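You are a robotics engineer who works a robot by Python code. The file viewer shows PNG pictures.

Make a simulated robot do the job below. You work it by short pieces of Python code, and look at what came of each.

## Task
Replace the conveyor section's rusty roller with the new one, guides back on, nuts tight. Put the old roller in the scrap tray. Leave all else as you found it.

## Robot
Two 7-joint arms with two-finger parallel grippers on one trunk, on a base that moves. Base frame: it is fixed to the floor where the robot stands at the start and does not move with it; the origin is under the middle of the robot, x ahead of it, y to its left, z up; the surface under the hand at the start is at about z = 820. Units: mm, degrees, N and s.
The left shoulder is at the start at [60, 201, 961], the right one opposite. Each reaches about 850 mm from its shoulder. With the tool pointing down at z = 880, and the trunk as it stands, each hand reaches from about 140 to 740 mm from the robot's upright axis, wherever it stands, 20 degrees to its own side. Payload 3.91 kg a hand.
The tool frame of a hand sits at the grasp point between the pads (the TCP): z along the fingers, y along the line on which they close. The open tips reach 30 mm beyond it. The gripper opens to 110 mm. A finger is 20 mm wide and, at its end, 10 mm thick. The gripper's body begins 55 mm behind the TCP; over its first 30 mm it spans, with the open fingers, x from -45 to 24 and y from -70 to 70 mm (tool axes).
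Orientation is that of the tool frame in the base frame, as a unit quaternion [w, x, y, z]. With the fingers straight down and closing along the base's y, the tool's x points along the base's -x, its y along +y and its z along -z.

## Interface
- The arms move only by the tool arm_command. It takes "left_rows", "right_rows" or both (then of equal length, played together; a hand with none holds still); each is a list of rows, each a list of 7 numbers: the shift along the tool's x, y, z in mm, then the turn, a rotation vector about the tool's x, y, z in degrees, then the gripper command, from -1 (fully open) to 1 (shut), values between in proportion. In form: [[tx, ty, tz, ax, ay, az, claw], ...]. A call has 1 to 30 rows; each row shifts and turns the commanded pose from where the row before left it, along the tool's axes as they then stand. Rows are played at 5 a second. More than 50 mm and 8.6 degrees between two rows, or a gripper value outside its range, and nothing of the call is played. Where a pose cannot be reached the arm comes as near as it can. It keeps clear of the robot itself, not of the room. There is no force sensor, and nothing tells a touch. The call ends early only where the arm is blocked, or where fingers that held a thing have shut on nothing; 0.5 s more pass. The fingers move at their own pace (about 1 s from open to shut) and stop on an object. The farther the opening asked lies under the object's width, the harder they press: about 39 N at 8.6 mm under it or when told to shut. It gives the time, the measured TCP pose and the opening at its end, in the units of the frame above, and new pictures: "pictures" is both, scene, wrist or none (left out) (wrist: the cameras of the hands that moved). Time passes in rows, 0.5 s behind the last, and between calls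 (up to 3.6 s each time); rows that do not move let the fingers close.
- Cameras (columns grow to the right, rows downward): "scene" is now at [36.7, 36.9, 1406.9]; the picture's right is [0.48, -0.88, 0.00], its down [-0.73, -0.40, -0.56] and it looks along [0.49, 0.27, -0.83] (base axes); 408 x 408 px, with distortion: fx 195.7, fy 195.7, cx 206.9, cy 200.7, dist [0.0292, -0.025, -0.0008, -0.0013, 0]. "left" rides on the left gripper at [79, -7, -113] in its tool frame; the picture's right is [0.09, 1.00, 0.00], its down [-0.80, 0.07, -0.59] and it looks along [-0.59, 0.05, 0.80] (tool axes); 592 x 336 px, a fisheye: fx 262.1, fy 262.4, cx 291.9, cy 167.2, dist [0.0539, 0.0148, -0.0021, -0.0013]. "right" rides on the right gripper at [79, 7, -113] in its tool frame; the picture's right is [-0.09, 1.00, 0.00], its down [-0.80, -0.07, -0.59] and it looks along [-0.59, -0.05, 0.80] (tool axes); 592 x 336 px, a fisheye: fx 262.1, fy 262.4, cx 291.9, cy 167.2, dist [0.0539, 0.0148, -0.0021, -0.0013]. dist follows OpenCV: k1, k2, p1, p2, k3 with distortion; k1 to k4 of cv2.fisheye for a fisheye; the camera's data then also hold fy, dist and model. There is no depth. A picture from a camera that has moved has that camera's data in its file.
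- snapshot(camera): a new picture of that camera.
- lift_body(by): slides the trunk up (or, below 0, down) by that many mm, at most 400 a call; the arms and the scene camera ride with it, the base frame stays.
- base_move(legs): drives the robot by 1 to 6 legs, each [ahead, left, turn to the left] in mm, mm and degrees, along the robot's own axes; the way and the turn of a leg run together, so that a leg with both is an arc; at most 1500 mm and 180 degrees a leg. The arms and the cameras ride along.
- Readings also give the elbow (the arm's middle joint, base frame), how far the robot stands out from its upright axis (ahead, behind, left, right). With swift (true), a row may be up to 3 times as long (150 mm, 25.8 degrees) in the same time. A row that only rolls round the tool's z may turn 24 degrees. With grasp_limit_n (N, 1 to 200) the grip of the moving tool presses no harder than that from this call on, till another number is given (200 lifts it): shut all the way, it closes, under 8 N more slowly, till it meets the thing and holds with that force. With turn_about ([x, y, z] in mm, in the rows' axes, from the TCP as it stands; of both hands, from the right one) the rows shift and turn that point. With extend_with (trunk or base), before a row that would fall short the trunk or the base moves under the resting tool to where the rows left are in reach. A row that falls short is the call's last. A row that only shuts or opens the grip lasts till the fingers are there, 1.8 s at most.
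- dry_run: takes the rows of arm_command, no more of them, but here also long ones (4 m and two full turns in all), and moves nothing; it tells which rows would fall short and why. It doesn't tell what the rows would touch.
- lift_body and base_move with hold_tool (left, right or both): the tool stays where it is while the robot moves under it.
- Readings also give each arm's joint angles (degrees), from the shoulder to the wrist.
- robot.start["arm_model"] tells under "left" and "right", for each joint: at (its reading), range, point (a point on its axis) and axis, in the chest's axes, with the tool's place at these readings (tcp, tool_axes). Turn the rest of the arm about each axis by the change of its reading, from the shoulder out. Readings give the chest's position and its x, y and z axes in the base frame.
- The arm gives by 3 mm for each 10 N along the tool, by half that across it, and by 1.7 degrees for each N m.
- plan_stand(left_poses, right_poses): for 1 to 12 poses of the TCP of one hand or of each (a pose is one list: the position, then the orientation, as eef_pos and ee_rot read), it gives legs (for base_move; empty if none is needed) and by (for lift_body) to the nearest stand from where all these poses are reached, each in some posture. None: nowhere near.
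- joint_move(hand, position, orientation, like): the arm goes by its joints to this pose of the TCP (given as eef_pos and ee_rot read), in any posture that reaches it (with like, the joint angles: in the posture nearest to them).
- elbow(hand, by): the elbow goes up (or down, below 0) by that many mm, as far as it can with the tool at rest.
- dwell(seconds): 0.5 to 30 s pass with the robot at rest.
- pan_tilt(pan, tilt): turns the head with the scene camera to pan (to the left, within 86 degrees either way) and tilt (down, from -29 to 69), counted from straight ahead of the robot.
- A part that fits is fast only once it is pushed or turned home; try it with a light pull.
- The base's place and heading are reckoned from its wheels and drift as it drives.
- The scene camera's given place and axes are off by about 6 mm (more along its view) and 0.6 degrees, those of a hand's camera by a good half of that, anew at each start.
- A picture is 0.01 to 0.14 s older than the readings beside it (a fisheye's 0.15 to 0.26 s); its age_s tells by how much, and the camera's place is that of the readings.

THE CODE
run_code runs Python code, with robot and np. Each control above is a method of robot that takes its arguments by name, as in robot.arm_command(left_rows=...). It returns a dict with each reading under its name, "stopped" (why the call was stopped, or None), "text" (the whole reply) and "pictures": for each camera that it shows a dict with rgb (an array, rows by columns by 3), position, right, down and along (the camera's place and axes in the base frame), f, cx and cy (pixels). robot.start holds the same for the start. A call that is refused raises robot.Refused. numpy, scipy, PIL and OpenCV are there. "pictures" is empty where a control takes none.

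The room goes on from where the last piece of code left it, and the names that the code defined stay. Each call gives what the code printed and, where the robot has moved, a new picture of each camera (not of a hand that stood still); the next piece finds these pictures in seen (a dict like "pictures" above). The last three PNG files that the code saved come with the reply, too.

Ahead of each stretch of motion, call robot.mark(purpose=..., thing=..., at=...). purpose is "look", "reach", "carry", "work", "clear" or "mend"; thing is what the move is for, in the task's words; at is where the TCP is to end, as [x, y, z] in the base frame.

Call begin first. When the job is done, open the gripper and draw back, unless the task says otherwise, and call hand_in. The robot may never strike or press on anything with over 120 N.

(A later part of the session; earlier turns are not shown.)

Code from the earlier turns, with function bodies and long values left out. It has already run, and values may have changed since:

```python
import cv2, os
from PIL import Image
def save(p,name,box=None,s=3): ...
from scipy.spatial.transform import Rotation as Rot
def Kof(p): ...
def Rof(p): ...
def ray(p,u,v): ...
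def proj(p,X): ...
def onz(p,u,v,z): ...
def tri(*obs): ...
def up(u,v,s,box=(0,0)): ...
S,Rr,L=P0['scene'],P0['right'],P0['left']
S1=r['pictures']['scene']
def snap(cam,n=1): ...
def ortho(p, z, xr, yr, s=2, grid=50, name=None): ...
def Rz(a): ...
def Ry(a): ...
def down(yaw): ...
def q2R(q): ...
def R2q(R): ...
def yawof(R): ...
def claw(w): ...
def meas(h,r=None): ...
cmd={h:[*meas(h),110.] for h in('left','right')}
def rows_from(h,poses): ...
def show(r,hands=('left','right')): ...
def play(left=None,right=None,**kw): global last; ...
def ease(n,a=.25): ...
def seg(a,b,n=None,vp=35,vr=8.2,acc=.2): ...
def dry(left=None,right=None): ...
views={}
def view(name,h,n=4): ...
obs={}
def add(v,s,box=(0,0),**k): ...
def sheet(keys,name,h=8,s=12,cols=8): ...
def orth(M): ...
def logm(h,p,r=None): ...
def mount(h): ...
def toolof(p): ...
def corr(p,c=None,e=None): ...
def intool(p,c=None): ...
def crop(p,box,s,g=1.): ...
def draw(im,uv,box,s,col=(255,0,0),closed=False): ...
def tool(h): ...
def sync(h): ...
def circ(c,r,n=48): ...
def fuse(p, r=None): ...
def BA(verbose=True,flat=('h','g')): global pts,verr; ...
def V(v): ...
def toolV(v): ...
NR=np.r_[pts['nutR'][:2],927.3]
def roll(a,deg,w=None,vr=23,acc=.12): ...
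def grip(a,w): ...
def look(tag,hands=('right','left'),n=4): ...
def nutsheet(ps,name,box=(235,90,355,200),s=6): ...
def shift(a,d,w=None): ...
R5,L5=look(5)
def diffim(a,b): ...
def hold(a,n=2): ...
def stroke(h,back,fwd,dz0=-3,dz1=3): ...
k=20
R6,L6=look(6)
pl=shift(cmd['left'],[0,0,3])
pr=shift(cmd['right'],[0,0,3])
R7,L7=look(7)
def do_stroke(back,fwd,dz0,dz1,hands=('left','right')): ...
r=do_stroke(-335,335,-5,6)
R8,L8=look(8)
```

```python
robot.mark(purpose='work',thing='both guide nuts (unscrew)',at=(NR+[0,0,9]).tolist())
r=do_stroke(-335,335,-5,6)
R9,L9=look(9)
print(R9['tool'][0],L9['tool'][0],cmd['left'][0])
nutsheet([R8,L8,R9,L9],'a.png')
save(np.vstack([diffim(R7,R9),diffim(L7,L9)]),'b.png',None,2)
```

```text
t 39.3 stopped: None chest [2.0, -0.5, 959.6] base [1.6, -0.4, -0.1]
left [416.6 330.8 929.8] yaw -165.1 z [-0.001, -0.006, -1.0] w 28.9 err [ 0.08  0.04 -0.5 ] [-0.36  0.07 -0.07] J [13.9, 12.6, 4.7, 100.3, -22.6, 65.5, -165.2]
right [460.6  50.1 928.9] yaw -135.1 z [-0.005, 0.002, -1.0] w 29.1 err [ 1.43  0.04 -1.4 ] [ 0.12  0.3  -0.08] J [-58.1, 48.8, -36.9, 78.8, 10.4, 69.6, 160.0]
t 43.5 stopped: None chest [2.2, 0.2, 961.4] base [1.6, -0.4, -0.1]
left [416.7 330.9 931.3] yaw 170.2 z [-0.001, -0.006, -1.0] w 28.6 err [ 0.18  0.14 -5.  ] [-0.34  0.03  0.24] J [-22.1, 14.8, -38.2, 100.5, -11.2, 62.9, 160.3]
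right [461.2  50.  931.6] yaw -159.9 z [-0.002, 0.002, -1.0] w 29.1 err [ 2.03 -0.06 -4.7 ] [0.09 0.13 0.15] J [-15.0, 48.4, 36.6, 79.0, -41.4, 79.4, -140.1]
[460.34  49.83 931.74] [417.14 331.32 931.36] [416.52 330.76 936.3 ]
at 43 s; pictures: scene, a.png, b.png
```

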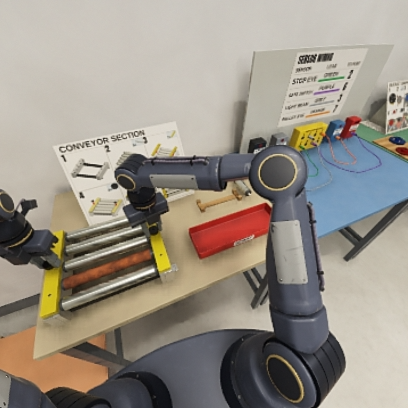

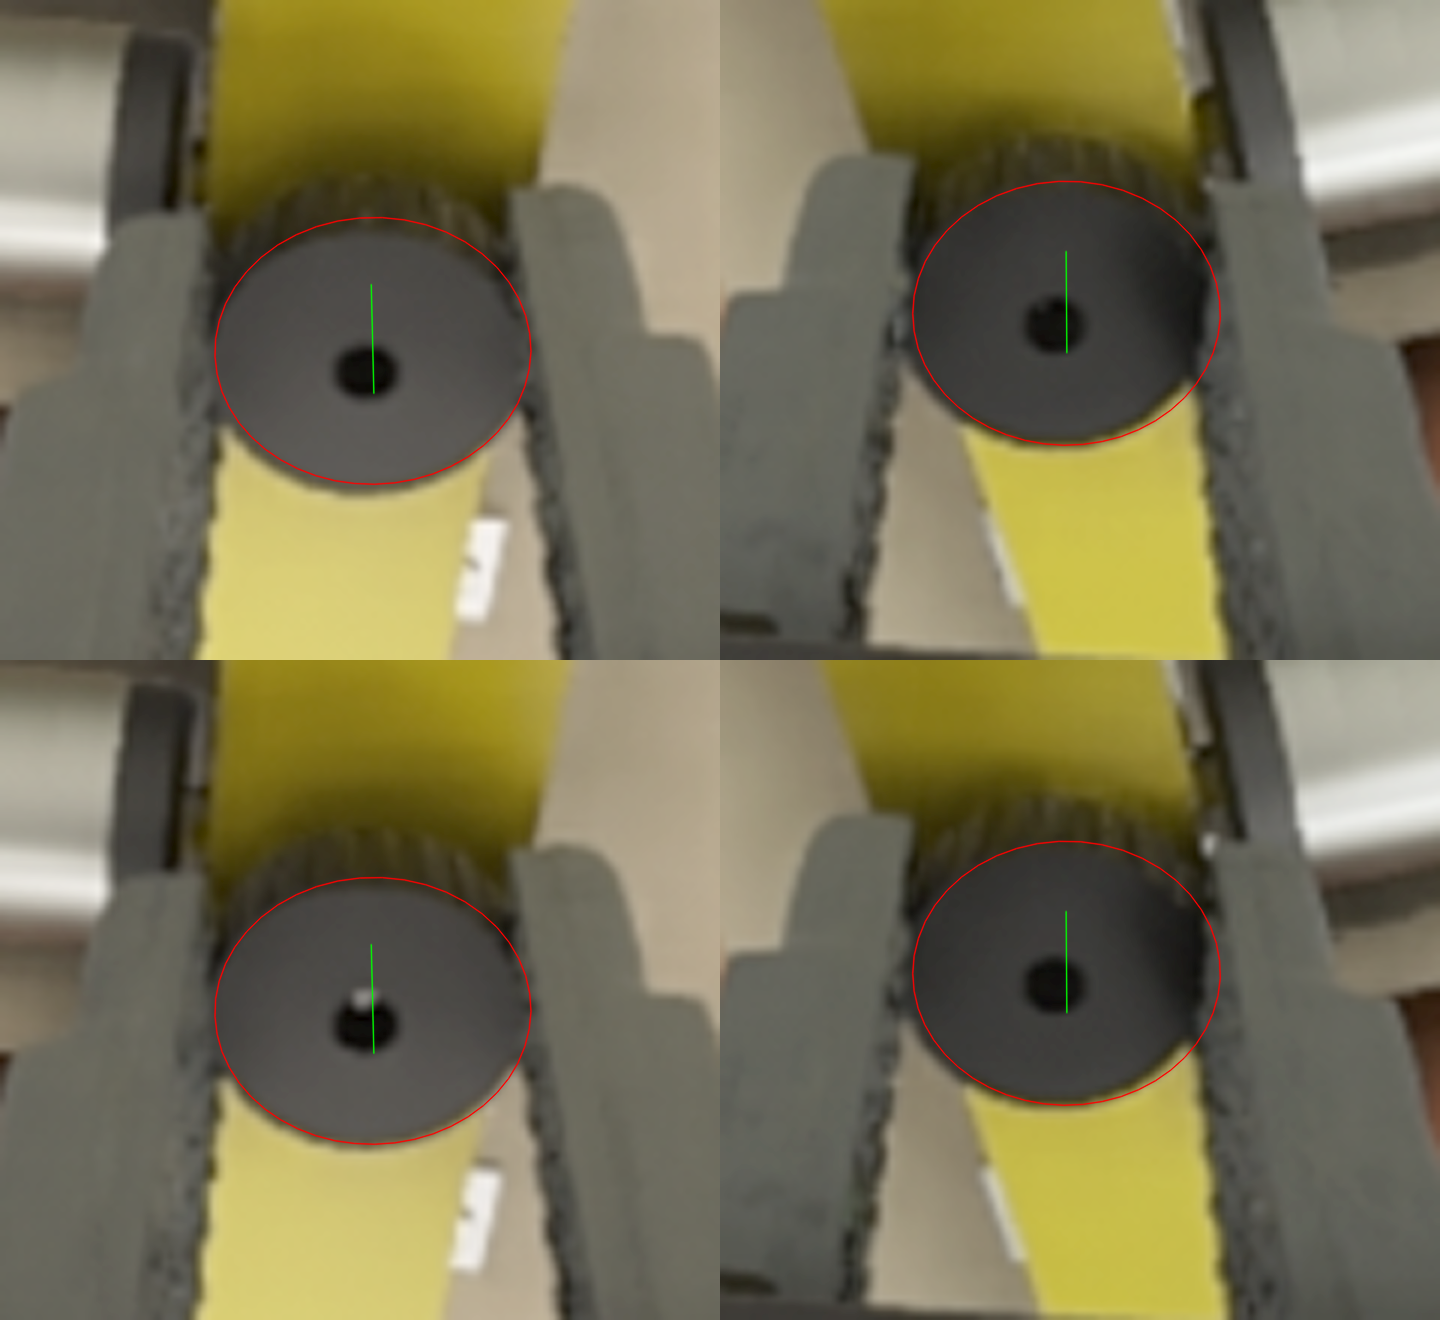

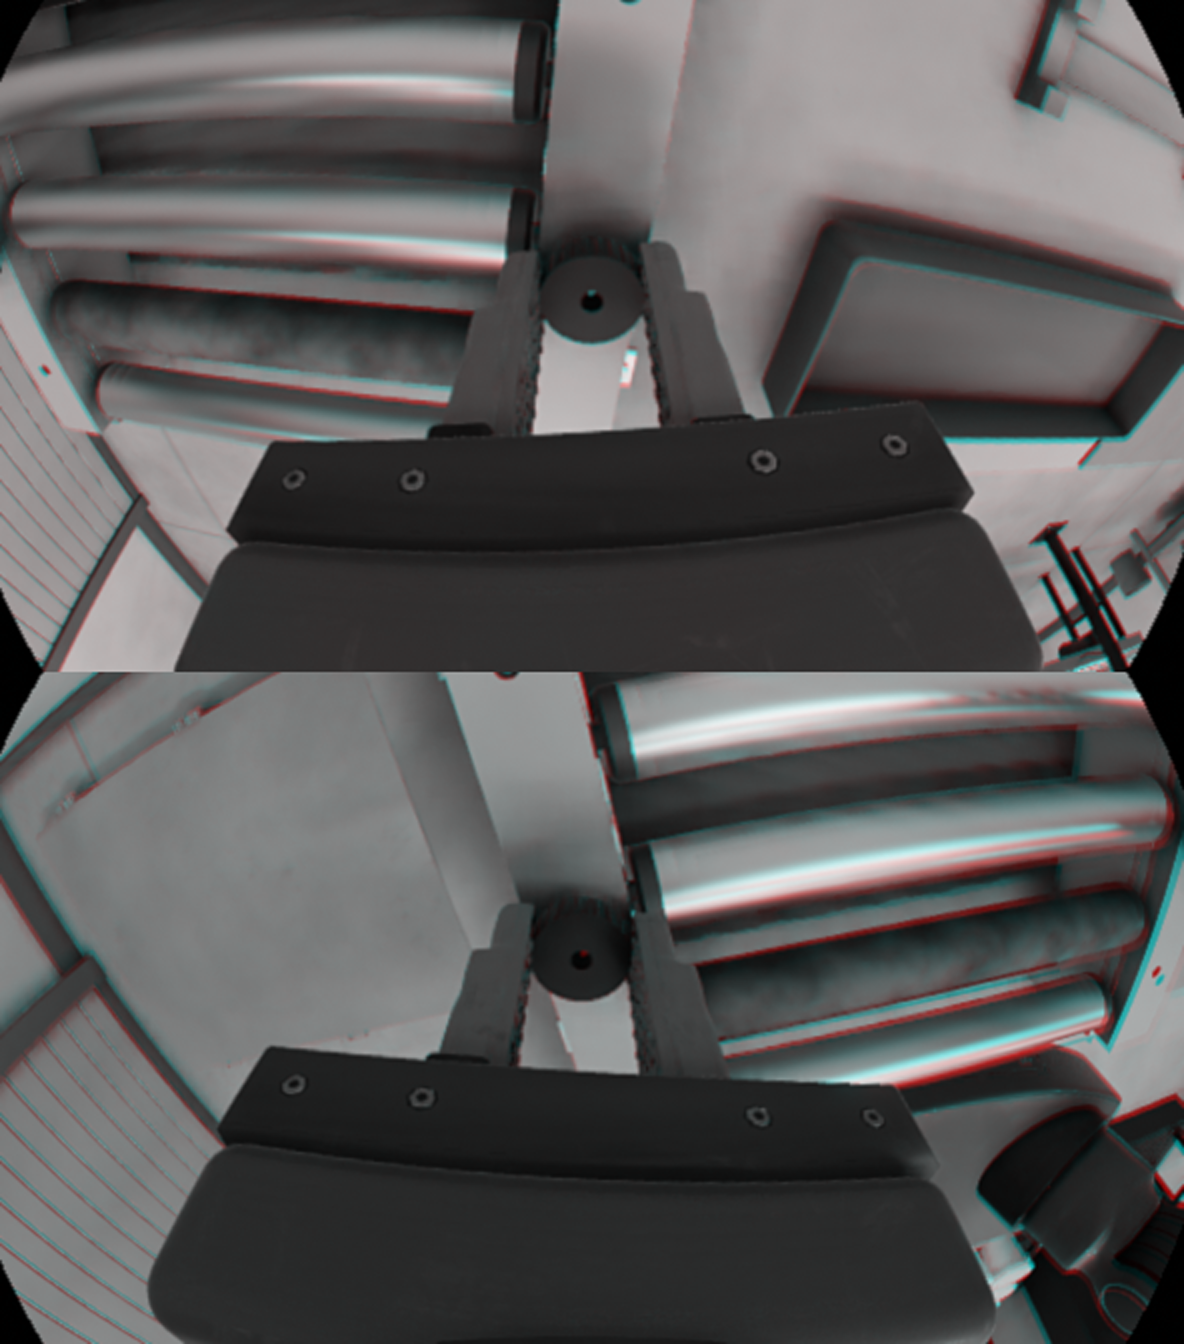

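```python
nstroke=4
for i in range(3):
    robot.mark(purpose='work',thing='both guide nuts (unscrew)',at=(cmd['right'][0]+[0,0,1]).tolist())
    r=do_stroke(-335,335,-5,6); nstroke+=1
    Ra,La=look('u%d'%nstroke,n=2)
    d=[cmd['right'][0][2]-Ra['tool'][0][2],cmd['left'][0][2]-La['tool'][0][2]]
    print(nstroke,Ra['tool'][0],La['tool'][0],d)
    if r['stopped'] or min(d)<2.8 or max(d)>7.5: break
nutsheet([R9,L9,Ra,La],'a.png')
save(np.vstack([diffim(R9,Ra),diffim(L9,La)]),'b.png',None,2)
```

```text
t 49.2 stopped: None chest [1.3, 0.1, 961.9] base [1.6, -0.4, -0.1]
left [416.5 331.  930.8] yaw -165.1 z [0.001, -0.004, -1.0] w 29.6 err [-0.02  0.24 -0.5 ] [-0.23 -0.03 -0.05] J [14.5, 12.4, 5.6, 100.4, -22.9, 65.5, -165.0]
right [460.8  50.  931.3] yaw -135.2 z [0.0, 0.004, -1.0] w 29.2 err [ 1.63 -0.06  0.  ] [ 0.26 -0.02 -0.18] J [-59.0, 49.0, -38.3, 78.9, 11.4, 69.7, 159.3]
t 53.3 stopped: None chest [1.5, 0.1, 961.9] base [1.6, -0.4, -0.1]
left [417.4 331.5 937.2] yaw 169.8 z [-0.001, -0.006, -1.0] w 29.6 err [ 0.88  0.74 -0.1 ] [-0.34  0.03 -0.21] J [-18.2, 13.9, -33.0, 99.7, -12.9, 64.3, 161.3]
right [460.7  50.7 937.6] yaw -160.2 z [-0.004, 0.001, -1.0] w 29.1 err [1.53 0.64 0.3 ] [ 0.07  0.25 -0.19] J [-15.7, 48.0, 35.7, 78.1, -40.3, 80.0, -140.6]
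5 [460.26  50.43 937.86] [417.   331.43 936.55] [np.float64(-0.5596707765898827), np.float64(0.7497319437966325)]
at 53 s; pictures: scene, right, left, a.png, b.png
```

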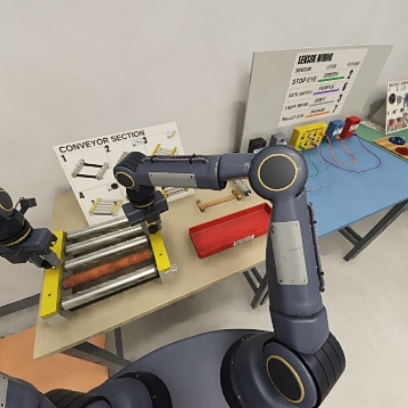

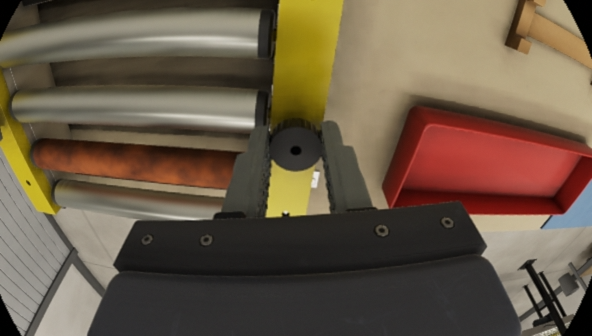

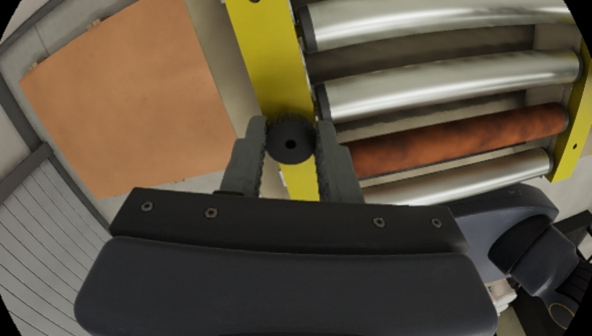

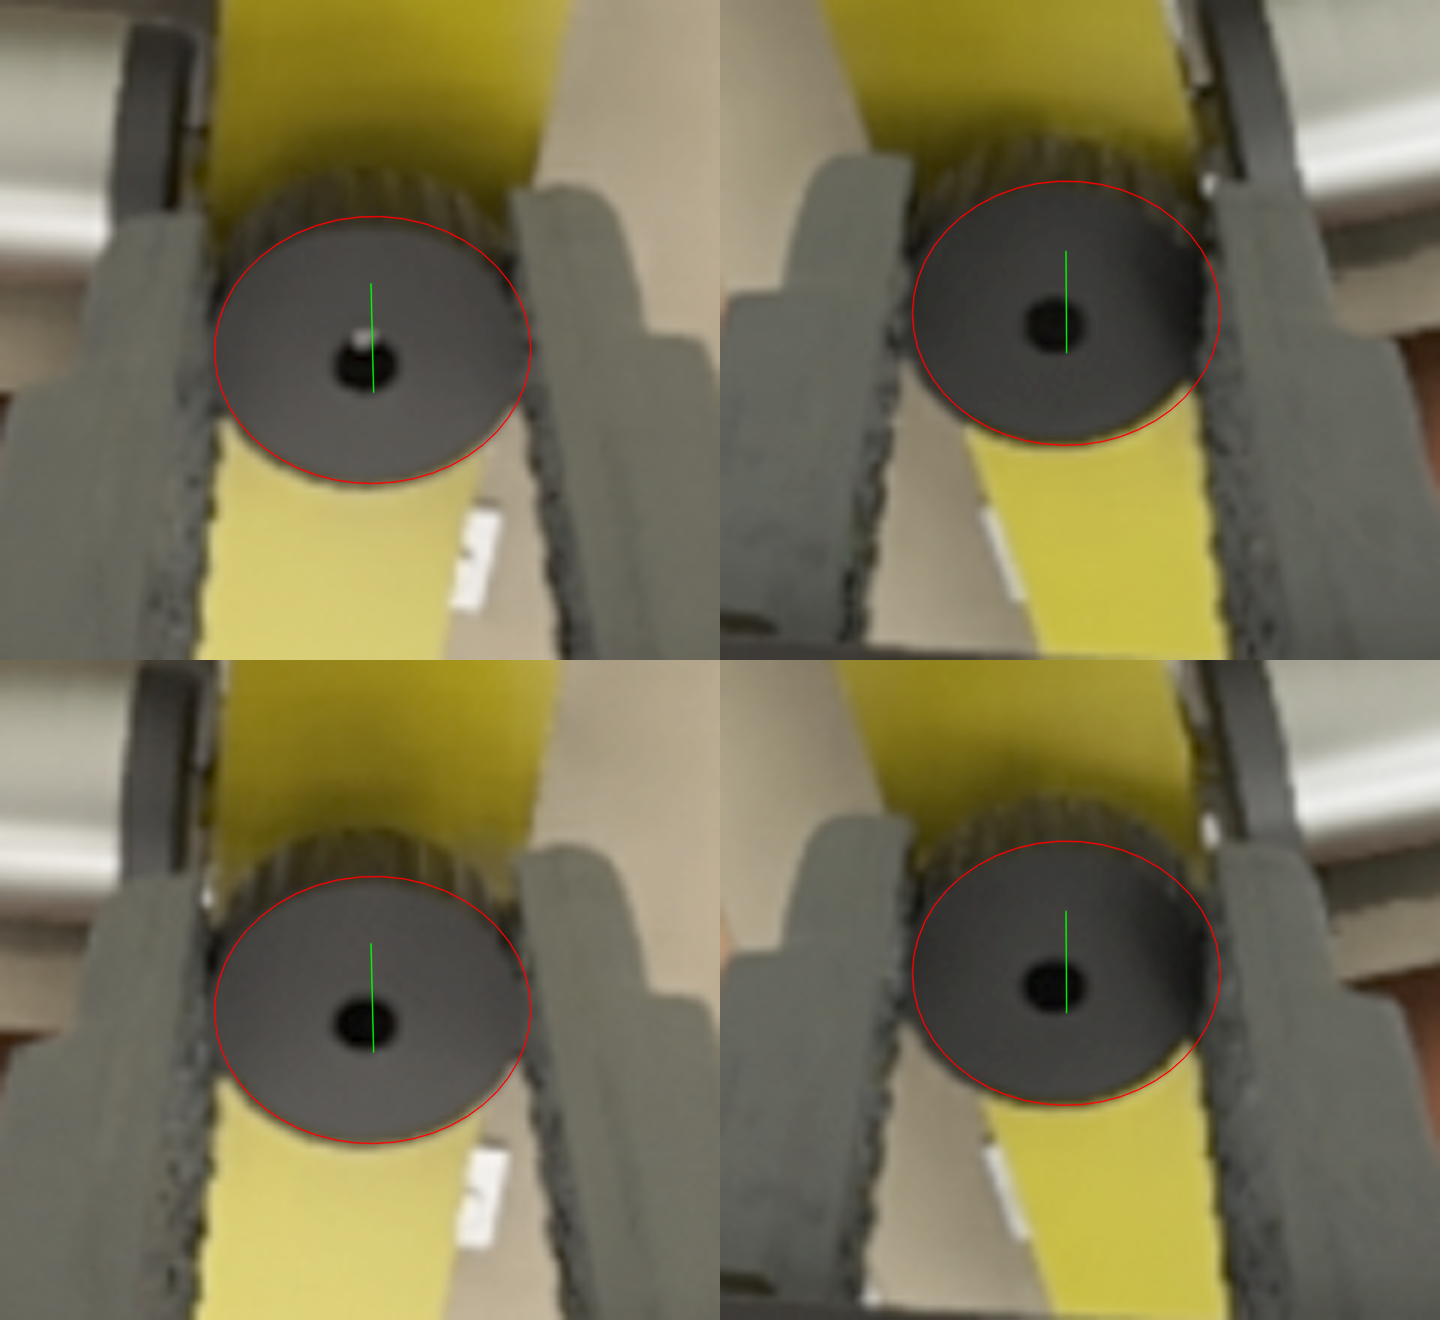

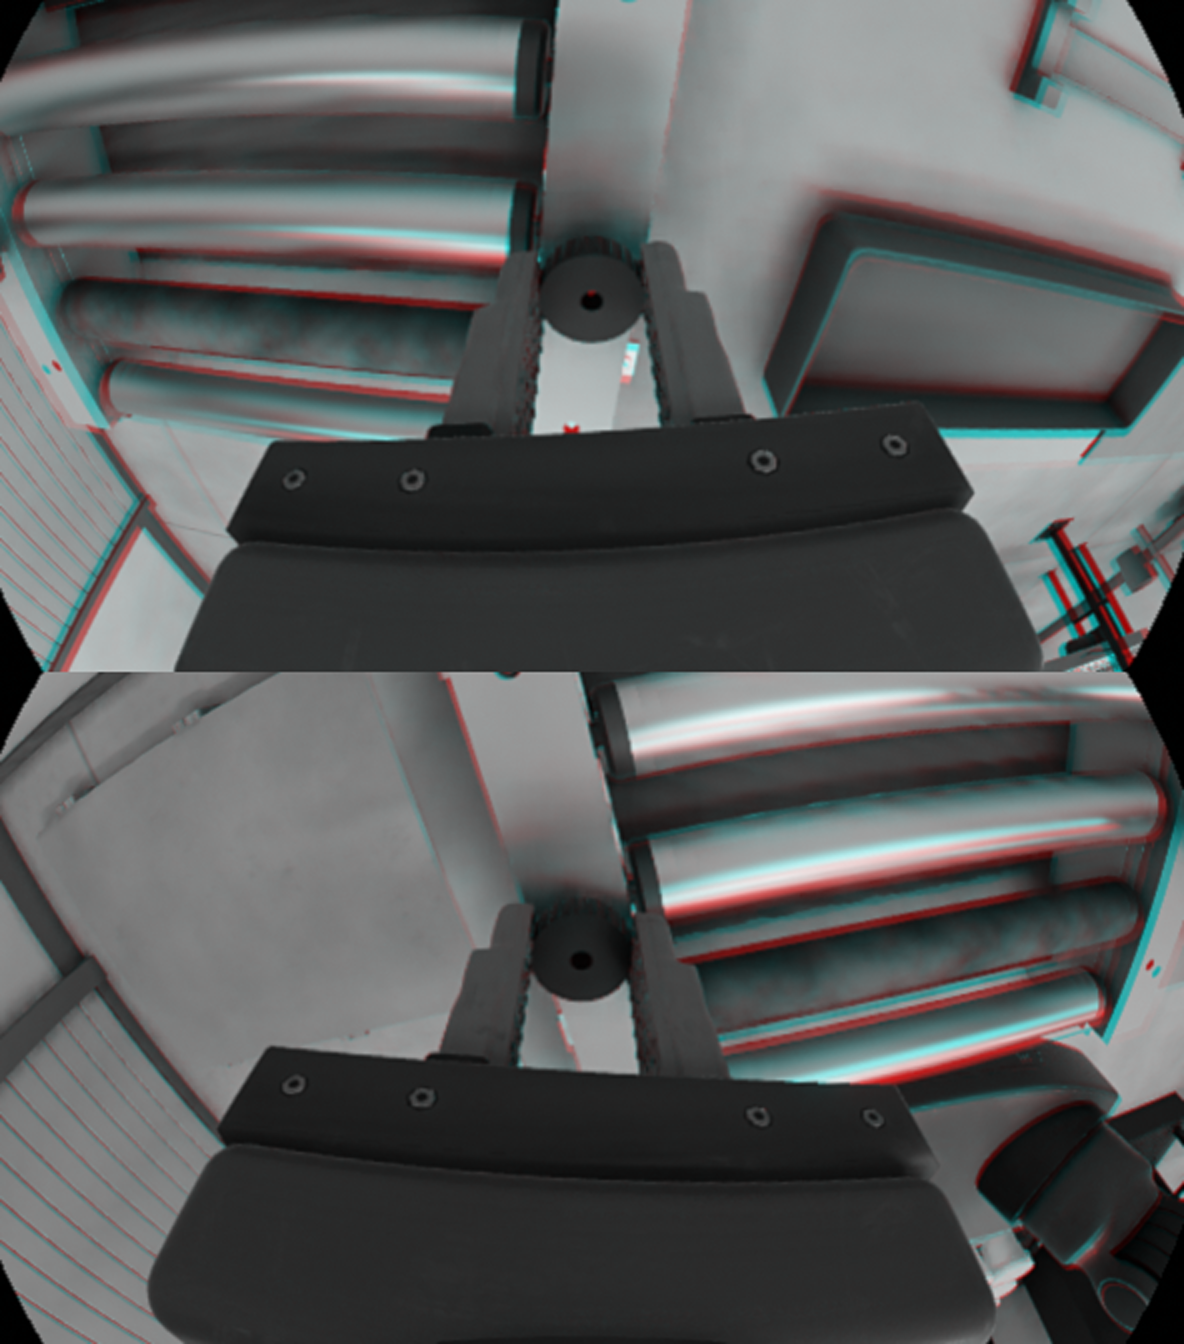

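```python
MT={h:mount(h) for h in('left','right')}
print(MT)
MT={'left':(np.array([79,-7,-113.]),MT['left'][1]),'right':(np.array([79,7,-113.]),MT['right'][1])}
def mount(h): return MT[h]
for v,p in views.items():
    if 'tool' in p:
        P,R=p['tool']; t,M=mount(p['cam']); p['position']=P+R@t; p['right'],p['down'],p['along']=(R@M).T
def dark_centroid(p,uv,r=6):
    g=cv2.cvtColor(p['rgb'],cv2.COLOR_RGB2GRAY).astype(float); u,v=uv
    for i in range(5):
        Y,X=np.mgrid[0:g.shape[0],0:g.shape[1]]; d=np.hypot(X-u,Y-v)
        bg=np.median(g[(d>r)&(d<r+2)]); w=np.clip(bg*.9-g,0,None)*(d<=r)
        u,v=(w*X).sum()/w.sum(),(w*Y).sum()/w.sum()
    return (u,v)
for v in('Ru5','Lu5'):
    p=views[v]; uv=dark_centroid(p,proj(intool(p),[0,0,16])[0],8); print(v,uv,onz(intool(p),*uv,16))
new=[]
for v,ns in(('R6',['hLn']),('Ru5',['hLn']),('L6',['hRn']),('Lu5',['hRn']),('L5',['hLf']),('R5',['hLn']),('R3',['hRf']),('L3',['hRf','hRn'])):
    for n in ns:
        uv=proj(corr(views[v]),pts[n])[0]; obs[(v,n)]=dark_centroid(views[v],uv,8 if n[1]==v[0] else 4); new.append((v,n))
add('R3',6,(235,90),nutR=(365,373)); add('L3',6,(235,90),nutL=(1054-720,324)); new+=[('R3','nutR'),('L3','nutL')]
sheet(new,'b.png',h=10,s=12,cols=6)
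TH=np.radians(8.58); U=np.array([np.cos(TH),np.sin(TH),0]); W=np.array([-np.sin(TH),np.cos(TH),0]); C=np.r_[(pts['nutL'][:2]+pts['nutR'][:2])/2,0]
def uvw(X): X=np.array(X)-C; return np.array([X@U,X@W,X[2]])
def xyz(u,v,z): return C+u*U+v*W+[0,0,z]
def orthoS(p,z,ur,vr,s=2,grid=50,name=None):
    q=dict(p); B=np.array([U,W,[0,0,1]]); q['position']=B@(p['position']-C); q['right'],q['down'],q['along']=(B@Rof(p)).T
    return ortho(q,z,ur,vr,s,grid,name)
a=orthoS(V('Ru5'),817,(-200,260),(-400,-100),1.8); b=orthoS(V('R0'),817,(-200,260),(-400,-100),1.8); c=orthoS(V('R1'),817,(-200,260),(-400,-100),1.8)
Image.fromarray(np.hstack([a,b,c])).save('a.png')
print('poster L foot',uvw(onz(V('L1'),*up(1137,68,2.5),817)),'poster R foot',uvw(onz(V('R2'),*up(1394,211,2.5),817)))
print('poster top L',uvw(tri((S,*up(483,108,5,(140,50))),(S1,*up(187,511,3.5)))[0]))
for n in pts: print(n,uvw(pts[n]))
```

```text
{'left': (array([  78.61,   -7.85, -112.47]), array([[ 0.09, -0.8 , -0.59],
       [ 1.  ,  0.07,  0.05],
       [-0.  , -0.59,  0.8 ]])), 'right': (array([  78.85,    6.32, -112.56]), array([[-0.09, -0.8 , -0.59],
       [ 1.  , -0.07, -0.05],
       [-0.  , -0.59,  0.81]]))}
Ru5 (np.float64(295.41174753502855), np.float64(150.0462182148417)) [-0.75 -0.08 16.  ]
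Lu5 (np.float64(290.2475959203497), np.float64(143.9290917921321)) [-0.77 -0.23 16.  ]
poster L foot [172.59  63.46 817.  ] poster R foot [ 202.94 -361.39  817.  ]
poster top L [ 298.59   67.38 1102.32]
gLfi [129.   125.08 893.27]
gLfo [129.04 158.93 893.26]
gLni [-129.93  124.91  893.25]
gLno [-130.09  159.07  893.26]
gRfi [ 130.3  -125.27  893.26]
gRfo [ 129.95 -159.37  893.24]
gRni [-129.29 -125.54  893.3 ]
gRno [-129.35 -158.95  893.21]
hLf [ 82.18 141.62 893.21]
hLn [-82.97 141.69 893.27]
hRf [  83.09 -142.22  893.22]
hRn [ -82.66 -142.13  893.39]
nutL [ -0.15 141.96 911.06]
nutR [   0.15 -141.96  911.07]
tab [-188.97  208.4   815.96]
at 53 s; pictures: b.png, a.png
```

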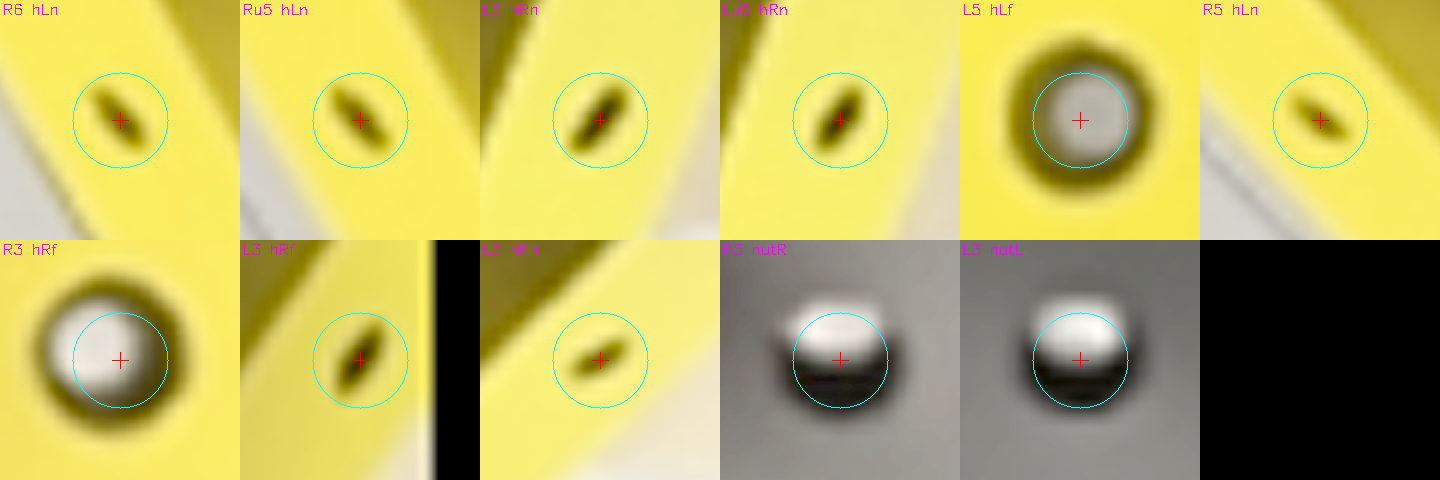

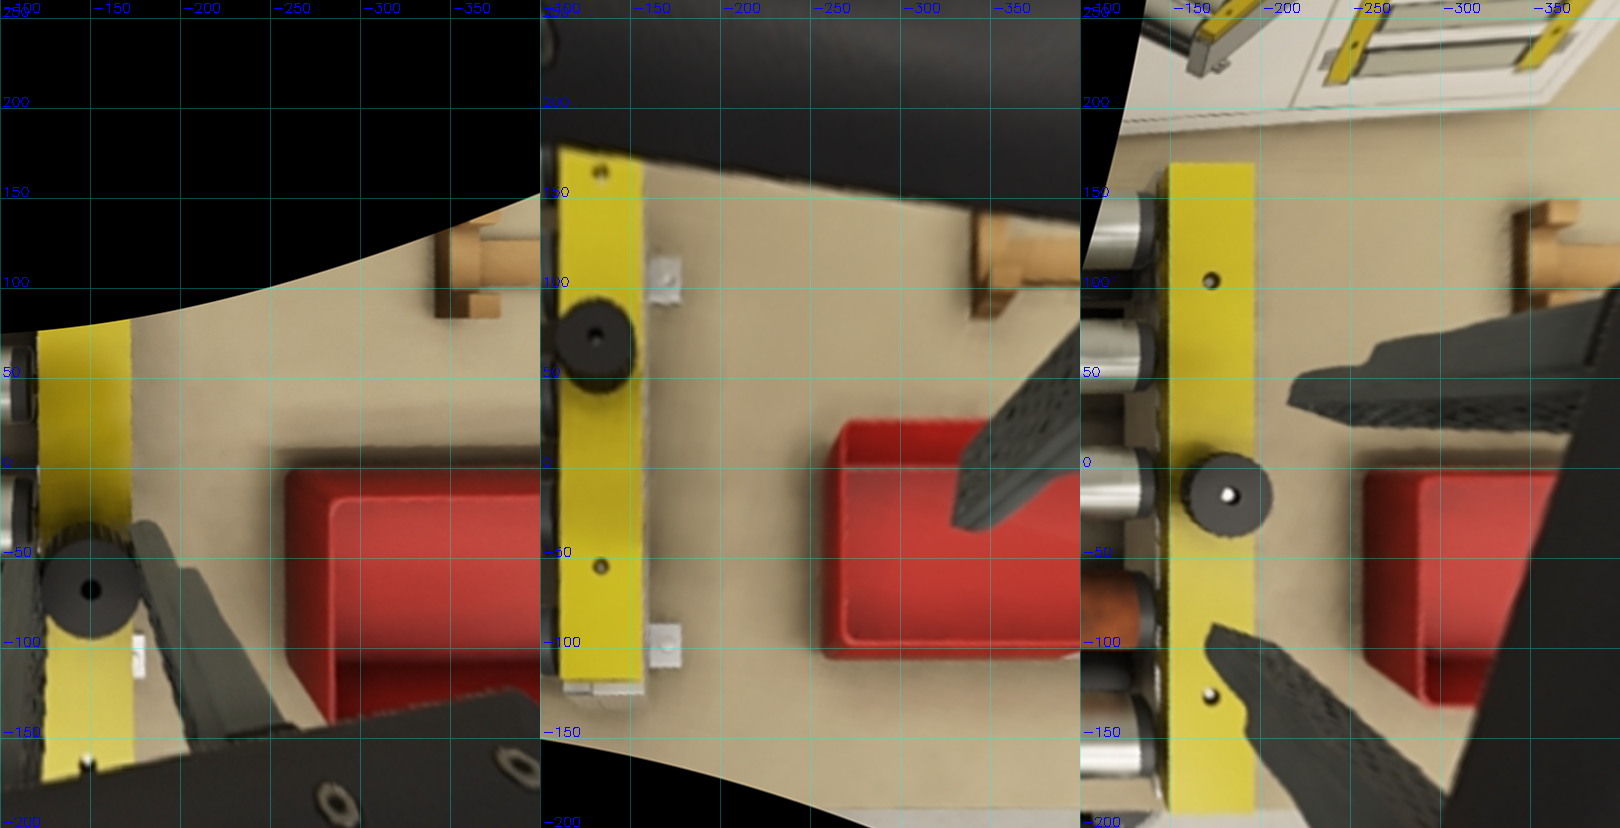

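```python
o=obs[('R3','hRf')]; obs[('R3','hRf')]=(o[0]-.7,o[1]-.55); o=obs[('L5','hLf')]; obs[('L5','hLf')]=(o[0],o[1]-.15)
BA()
C=np.r_[(pts['nutL'][:2]+pts['nutR'][:2]+sum(pts[n][:2] for n in('hLn','hLf','hRn','hRf')))/6,0]
dv=(pts['nutL']+pts['hLn']+pts['hLf']-pts['nutR']-pts['hRn']-pts['hRf'])/3
TH=np.arctan2(-dv[0],dv[1]); U=np.array([np.cos(TH),np.sin(TH),0]); W=np.array([-np.sin(TH),np.cos(TH),0]); YAW=np.degrees(TH); print(C,YAW,np.linalg.norm(dv))
def poly(ws,rad=30):
    ws=[np.array(w,float) for w in ws]; P=[ws[0]]
    rad=np.broadcast_to(rad,(max(len(ws)-2,0),))
    for i in range(1,len(ws)-1):
        a,b,c=ws[i-1:i+2]; la,lc=np.linalg.norm(b-a),np.linalg.norm(c-b)
        ra=min(rad[i-1],la*(.5)); rc=min(rad[i-1],lc*.5)
        A=b+(a-b)*ra/la; Cc=b+(c-b)*rc/lc
        P+=[(1-t)**2*A+2*t*(1-t)*b+t*t*Cc for t in np.linspace(0,1,15)]
    P=np.array(P+[ws[-1]]); s=np.r_[0,np.cumsum(np.linalg.norm(np.diff(P,axis=0),axis=1))]
    return (lambda t:np.array([np.interp(t*s[-1],s,P[:,k]) for k in range(3)])),s[-1]
def path(a,ws,R1,n,w1=None,rad=30,rot=(0,0),wat=(0,1),acc=.25,racc=.12,dyaw=None):
    # rot=(i,j): rows kept free of turning at the start and the end
    f,Ln=poly([a[0]]+list(ws),rad); w1=a[2] if w1 is None else w1
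    sr=np.r_[np.zeros(rot[0]),ease(n-rot[0]-rot[1],racc),np.ones(rot[1])]
    if dyaw is None: rv=Rot.from_matrix(a[1].T@R1).as_rotvec(); Rs=[a[1]@Rot.from_rotvec(rv*s).as_matrix() for s in sr]
    else: rv=Rot.from_matrix((Rz(dyaw)@a[1]).T@R1).as_rotvec(); Rs=[Rz(dyaw*s)@a[1]@Rot.from_rotvec(rv*s).as_matrix() for s in sr]
    t=np.arange(1,n+1)/n; sw=np.clip((t-wat[0])/(wat[1]-wat[0]),0,1)
    out=[(f(s),R,a[2]+(w1-a[2])*q) for s,R,q in zip(ease(n,acc),Rs,sw)]
    Q=[a]+out
    print('len %.0f max step %.1f mm %.2f deg'%(Ln,max(np.linalg.norm(Q[i+1][0]-Q[i][0]) for i in range(n)),max(np.degrees(Rot.from_matrix(Q[i][1].T@Q[i+1][1]).magnitude()) for i in range(n))))
    return out
NUTCMD={h:(cmd[h][0].copy(),cmd[h][1].copy()) for h in cmd}
PL=xyz(190,150,850.8); PR=xyz(55,-300,850.8)
pl=path(cmd['left'],[cmd['left'][0]+[0,0,30],PL+[0,0,116],PL],down(62),17,rad=[25,30],rot=(1,1))
pr=path(cmd['right'],[cmd['right'][0]+[0,0,30],PR+[0,0,110],PR],down(98.6),17,rad=[25,50],rot=(1,1))
for a,b in zip(pl,pr): print(uvw(a[0]),round(yawof(a[1])),uvw(b[0]),round(yawof(b[1])))
dry(pl,pr)
robot.mark(purpose='carry',thing='both guide nuts (to the table)',at=PR.tolist())
r=play(pl+hold(pl[-1],1),pr)
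R10,L10=look(10)
nutsheet([Ra,La,R10,L10],'a.png')
```

```text
R1 gRno [-0.73  0.1 ]
cost 51.14871826531714 dof 78
{'left': array([ 0.84,  1.37, -2.45, -0.03,  0.02,  0.22]), 'right': array([-1.99, -3.14,  1.42, -0.21, -0.11,  0.01])}
s [ 24.84 -65.81  24.41  44.52 893.76] [2.87 3.05 1.31 2.39 1.77]
gLfi [546.84 333.33 893.77] [0.71 0.66 1.78]
gLfo [542.11 367.11 893.76] [1.58 2.03 1.78]
gLni [290.94 294.6  893.74] [0.64 0.78 1.78]
gLno [285.7  328.37 893.76] [0.89 0.88 1.78]
gRfi [585.48  85.94 893.76] [0.83 0.68 1.78]
gRfo [590.2   52.16 893.74] [0.83 0.74 1.78]
gRni [328.87  47.06 893.78] [0.6  0.65 1.78]
gRno [333.75  14.05 893.69] [0.61 0.61 1.78]
hLf [498.16 342.77 893.74] [0.48 0.48 1.78]
hLn [334.73 318.09 893.82] [0.46 0.54 1.77]
hRf [541.39  62.22 893.68] [0.49 0.43 1.77]
hRn [377.46  37.6  893.84] [0.41 0.45 1.77]
nutL [416.75 330.77 911.55] [0.41 0.42 1.78]
nutR [459.22  50.05 911.54] [0.42 0.41 1.77]
tab [220.34 368.31 816.37] [1.06 0.87 2.6 ]
[437.95 190.25   0.  ] 8.674652608770108 283.83584026414053
len 318 max step 24.9 mm 8.18 deg
len 282 max step 22.1 mm 7.68 deg
[  0.01 142.13 940.23] 170 [  -0.16 -141.79  939.9 ] -160
[  0.01 142.13 949.03] 168 [  -0.16 -141.79  947.71] -162
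[  4.52 142.32 962.32] 161 [   0.67 -144.18  960.17] -168
[ 24.06 143.13 967.22] 153 [   6.13 -159.84  966.31] -176
[ 48.78 144.15 967.17] 145 [  13.36 -180.57  965.71] 176
[ 73.67 145.18 967.11] 136 [  20.64 -201.45  964.85] 169
[ 98.57 146.21 967.04] 128 [  27.92 -222.33  963.99] 161
[123.46 147.24 966.98] 120 [  35.2  -243.21  963.13] 153
[148.36 148.27 966.91] 112 [  42.45 -264.02  961.43] 145
[173.05 149.3  964.95] 104 [  49.15 -283.24  953.24] 138
[188.85 149.95 947.26] 96 [  53.57 -295.9   936.02] 130
[190.   150.   922.43] 87 [  54.96 -299.87  914.42] 122
[190.  150.  897.7] 79 [  55.   -300.    892.46] 115
[190.   150.   877.18] 71 [  55.   -300.    874.23] 107
[190.   150.   862.53] 64 [  55.   -300.    861.21] 101
[190.   150.   853.73] 62 [  55.  -300.   853.4] 99
[190.  150.  850.8] 62 [  55.  -300.   850.8] 99
every row is in reach
t 57.0 stopped: None chest [2.0, 0.3, 961.6] base [1.6, -0.4, -0.1]
left [604.2 366.5 852.7] yaw 61.8 z [0.002, -0.003, -1.0] w 29.6 err [ 1.05 -0.69  1.9 ] [-0.2  -0.12 -0.15] J [7.7, 48.6, -10.9, 55.9, -11.6, 71.0, 50.5]
right [538.6 -98.  854. ] yaw 98.6 z [0.001, 0.004, -1.0] w 29.1 err [1.03 0.02 3.2 ] [ 0.25 -0.06 -0.  ] J [-7.1, 45.8, 13.1, 80.5, -31.8, 64.2, -65.3]
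at 57 s; pictures: scene, right, left, a.png
```

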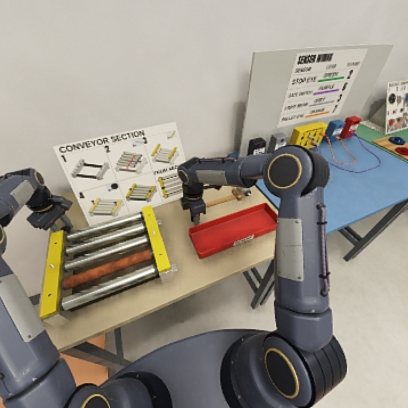

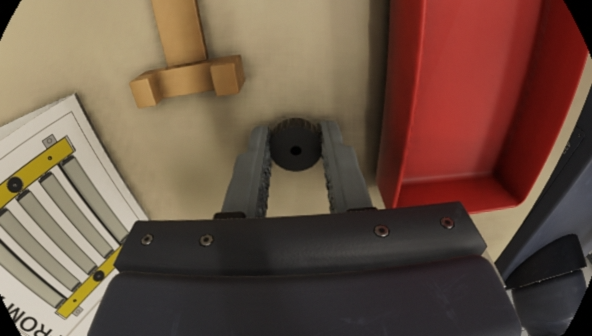

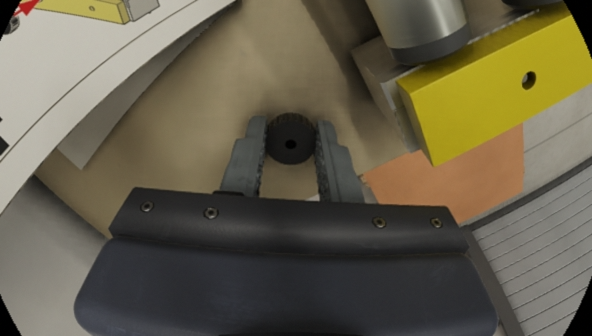

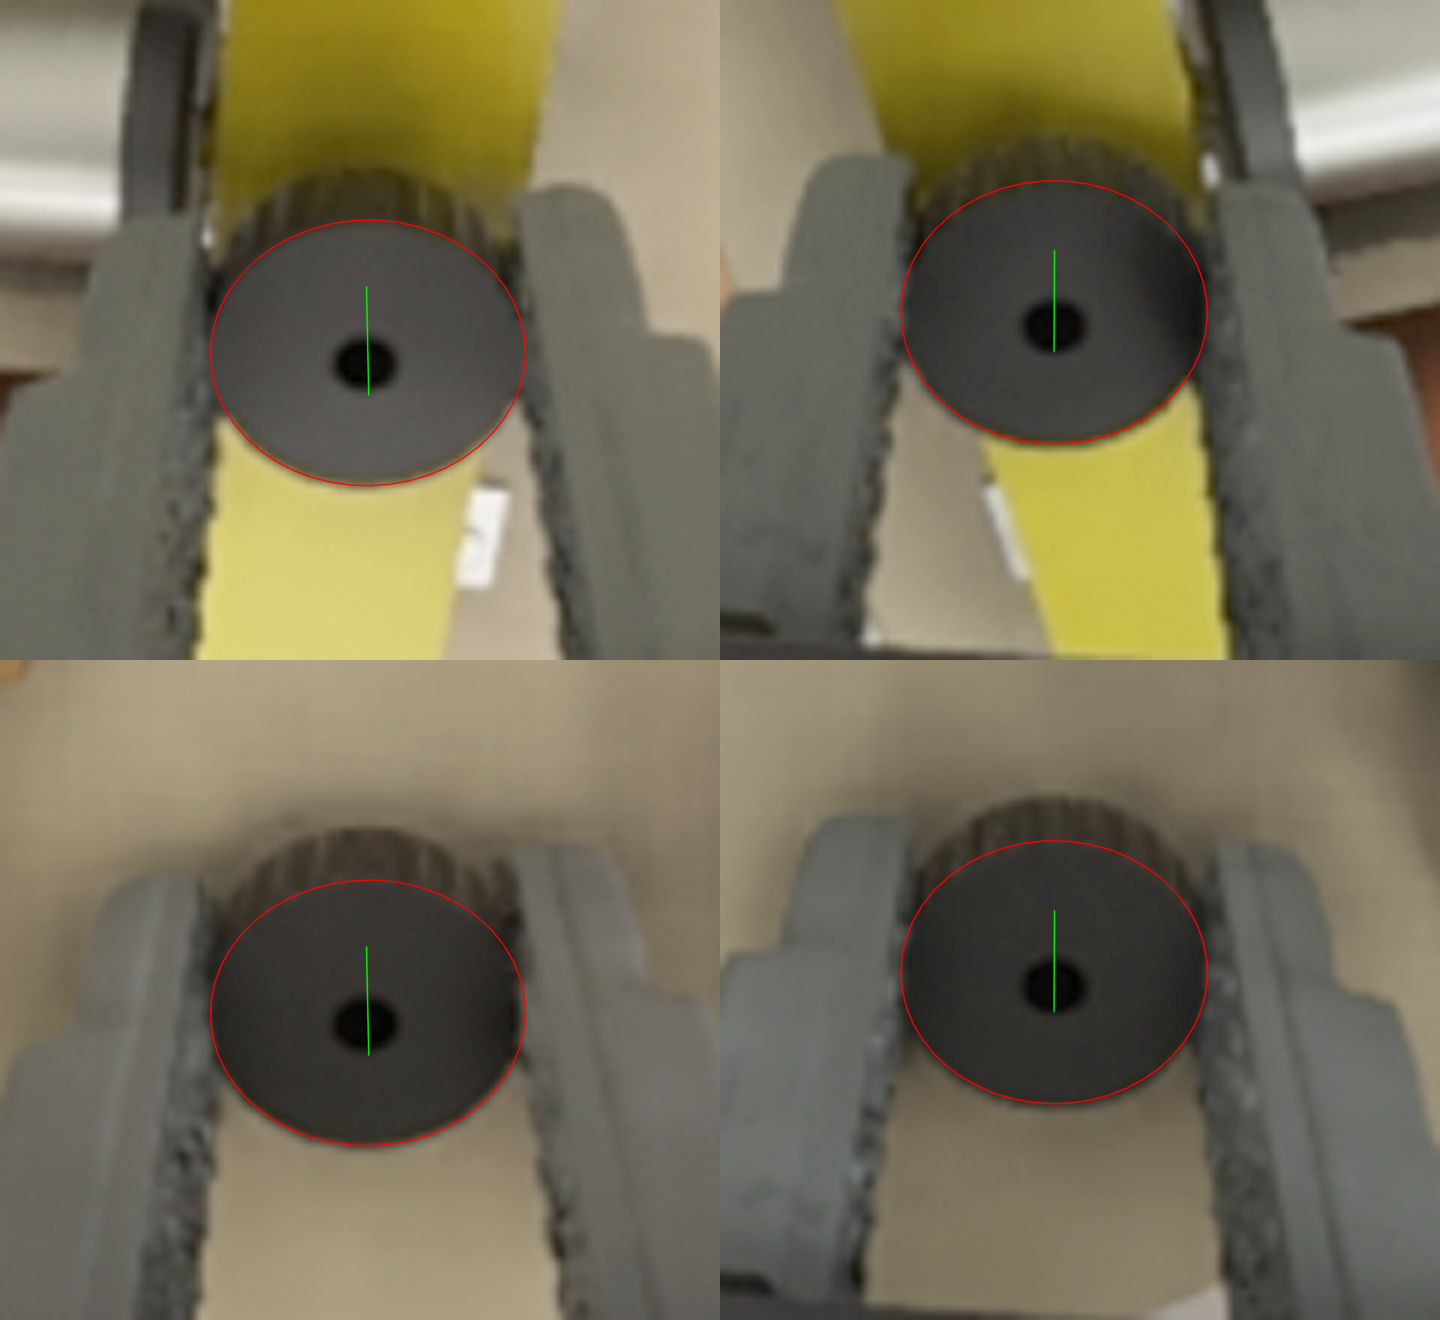

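```python
def cyl_lines(p,A,B,r,n=20):
    A=np.array(A,float);B=np.array(B,float); a=(B-A)/np.linalg.norm(B-A); d=p['position']-A; d-=a*(d@a); D=np.linalg.norm(d); d/=D; e=np.cross(a,d)
    c=r/D; s=np.sqrt(1-c*c); t=np.linspace(0,1,n)[:,None]
    Ls=[A+(B-A)*t+r*(c*d+sg*s*e) for sg in(1,-1)]
    ang=np.linspace(0,2*np.pi,40)[:,None]
    return Ls+[P+r*(np.cos(ang)*d+np.sin(ang)*e) for P in(A,B)]
def line(A,B,n=20): return np.array(A)+(np.array(B)-np.array(A))*np.linspace(0,1,n)[:,None]
def overlay(p,Ls,name=None,box=(0,0,592,336),s=2.5,g=.8):
    im=crop(p,box,s,g)
    for Lx in Ls: draw(im,proj(p,Lx),box,s,(0,255,255))
    if name: Image.fromarray(im).save(name)
    return im
def model(p,pitch=52,zr=862,r=15,hl=121,zb=870):
    Ls=[]
    for k in range(-2,3): Ls+=cyl_lines(p,xyz(k*pitch,-hl,zr),xyz(k*pitch,hl,zr),r)
    for sg in(1,-1):
        for z in(893.8,zb): Ls.append(line(xyz(-130,sg*125,z),xyz(130,sg*125,z)))
    return Ls
for v,n in(('R1','a.png'),('Lu5','b.png'),('L10','c.png')): overlay(V(v),model(V(v)),n)
```

```text
at 57 s; pictures: a.png, b.png, c.png
```

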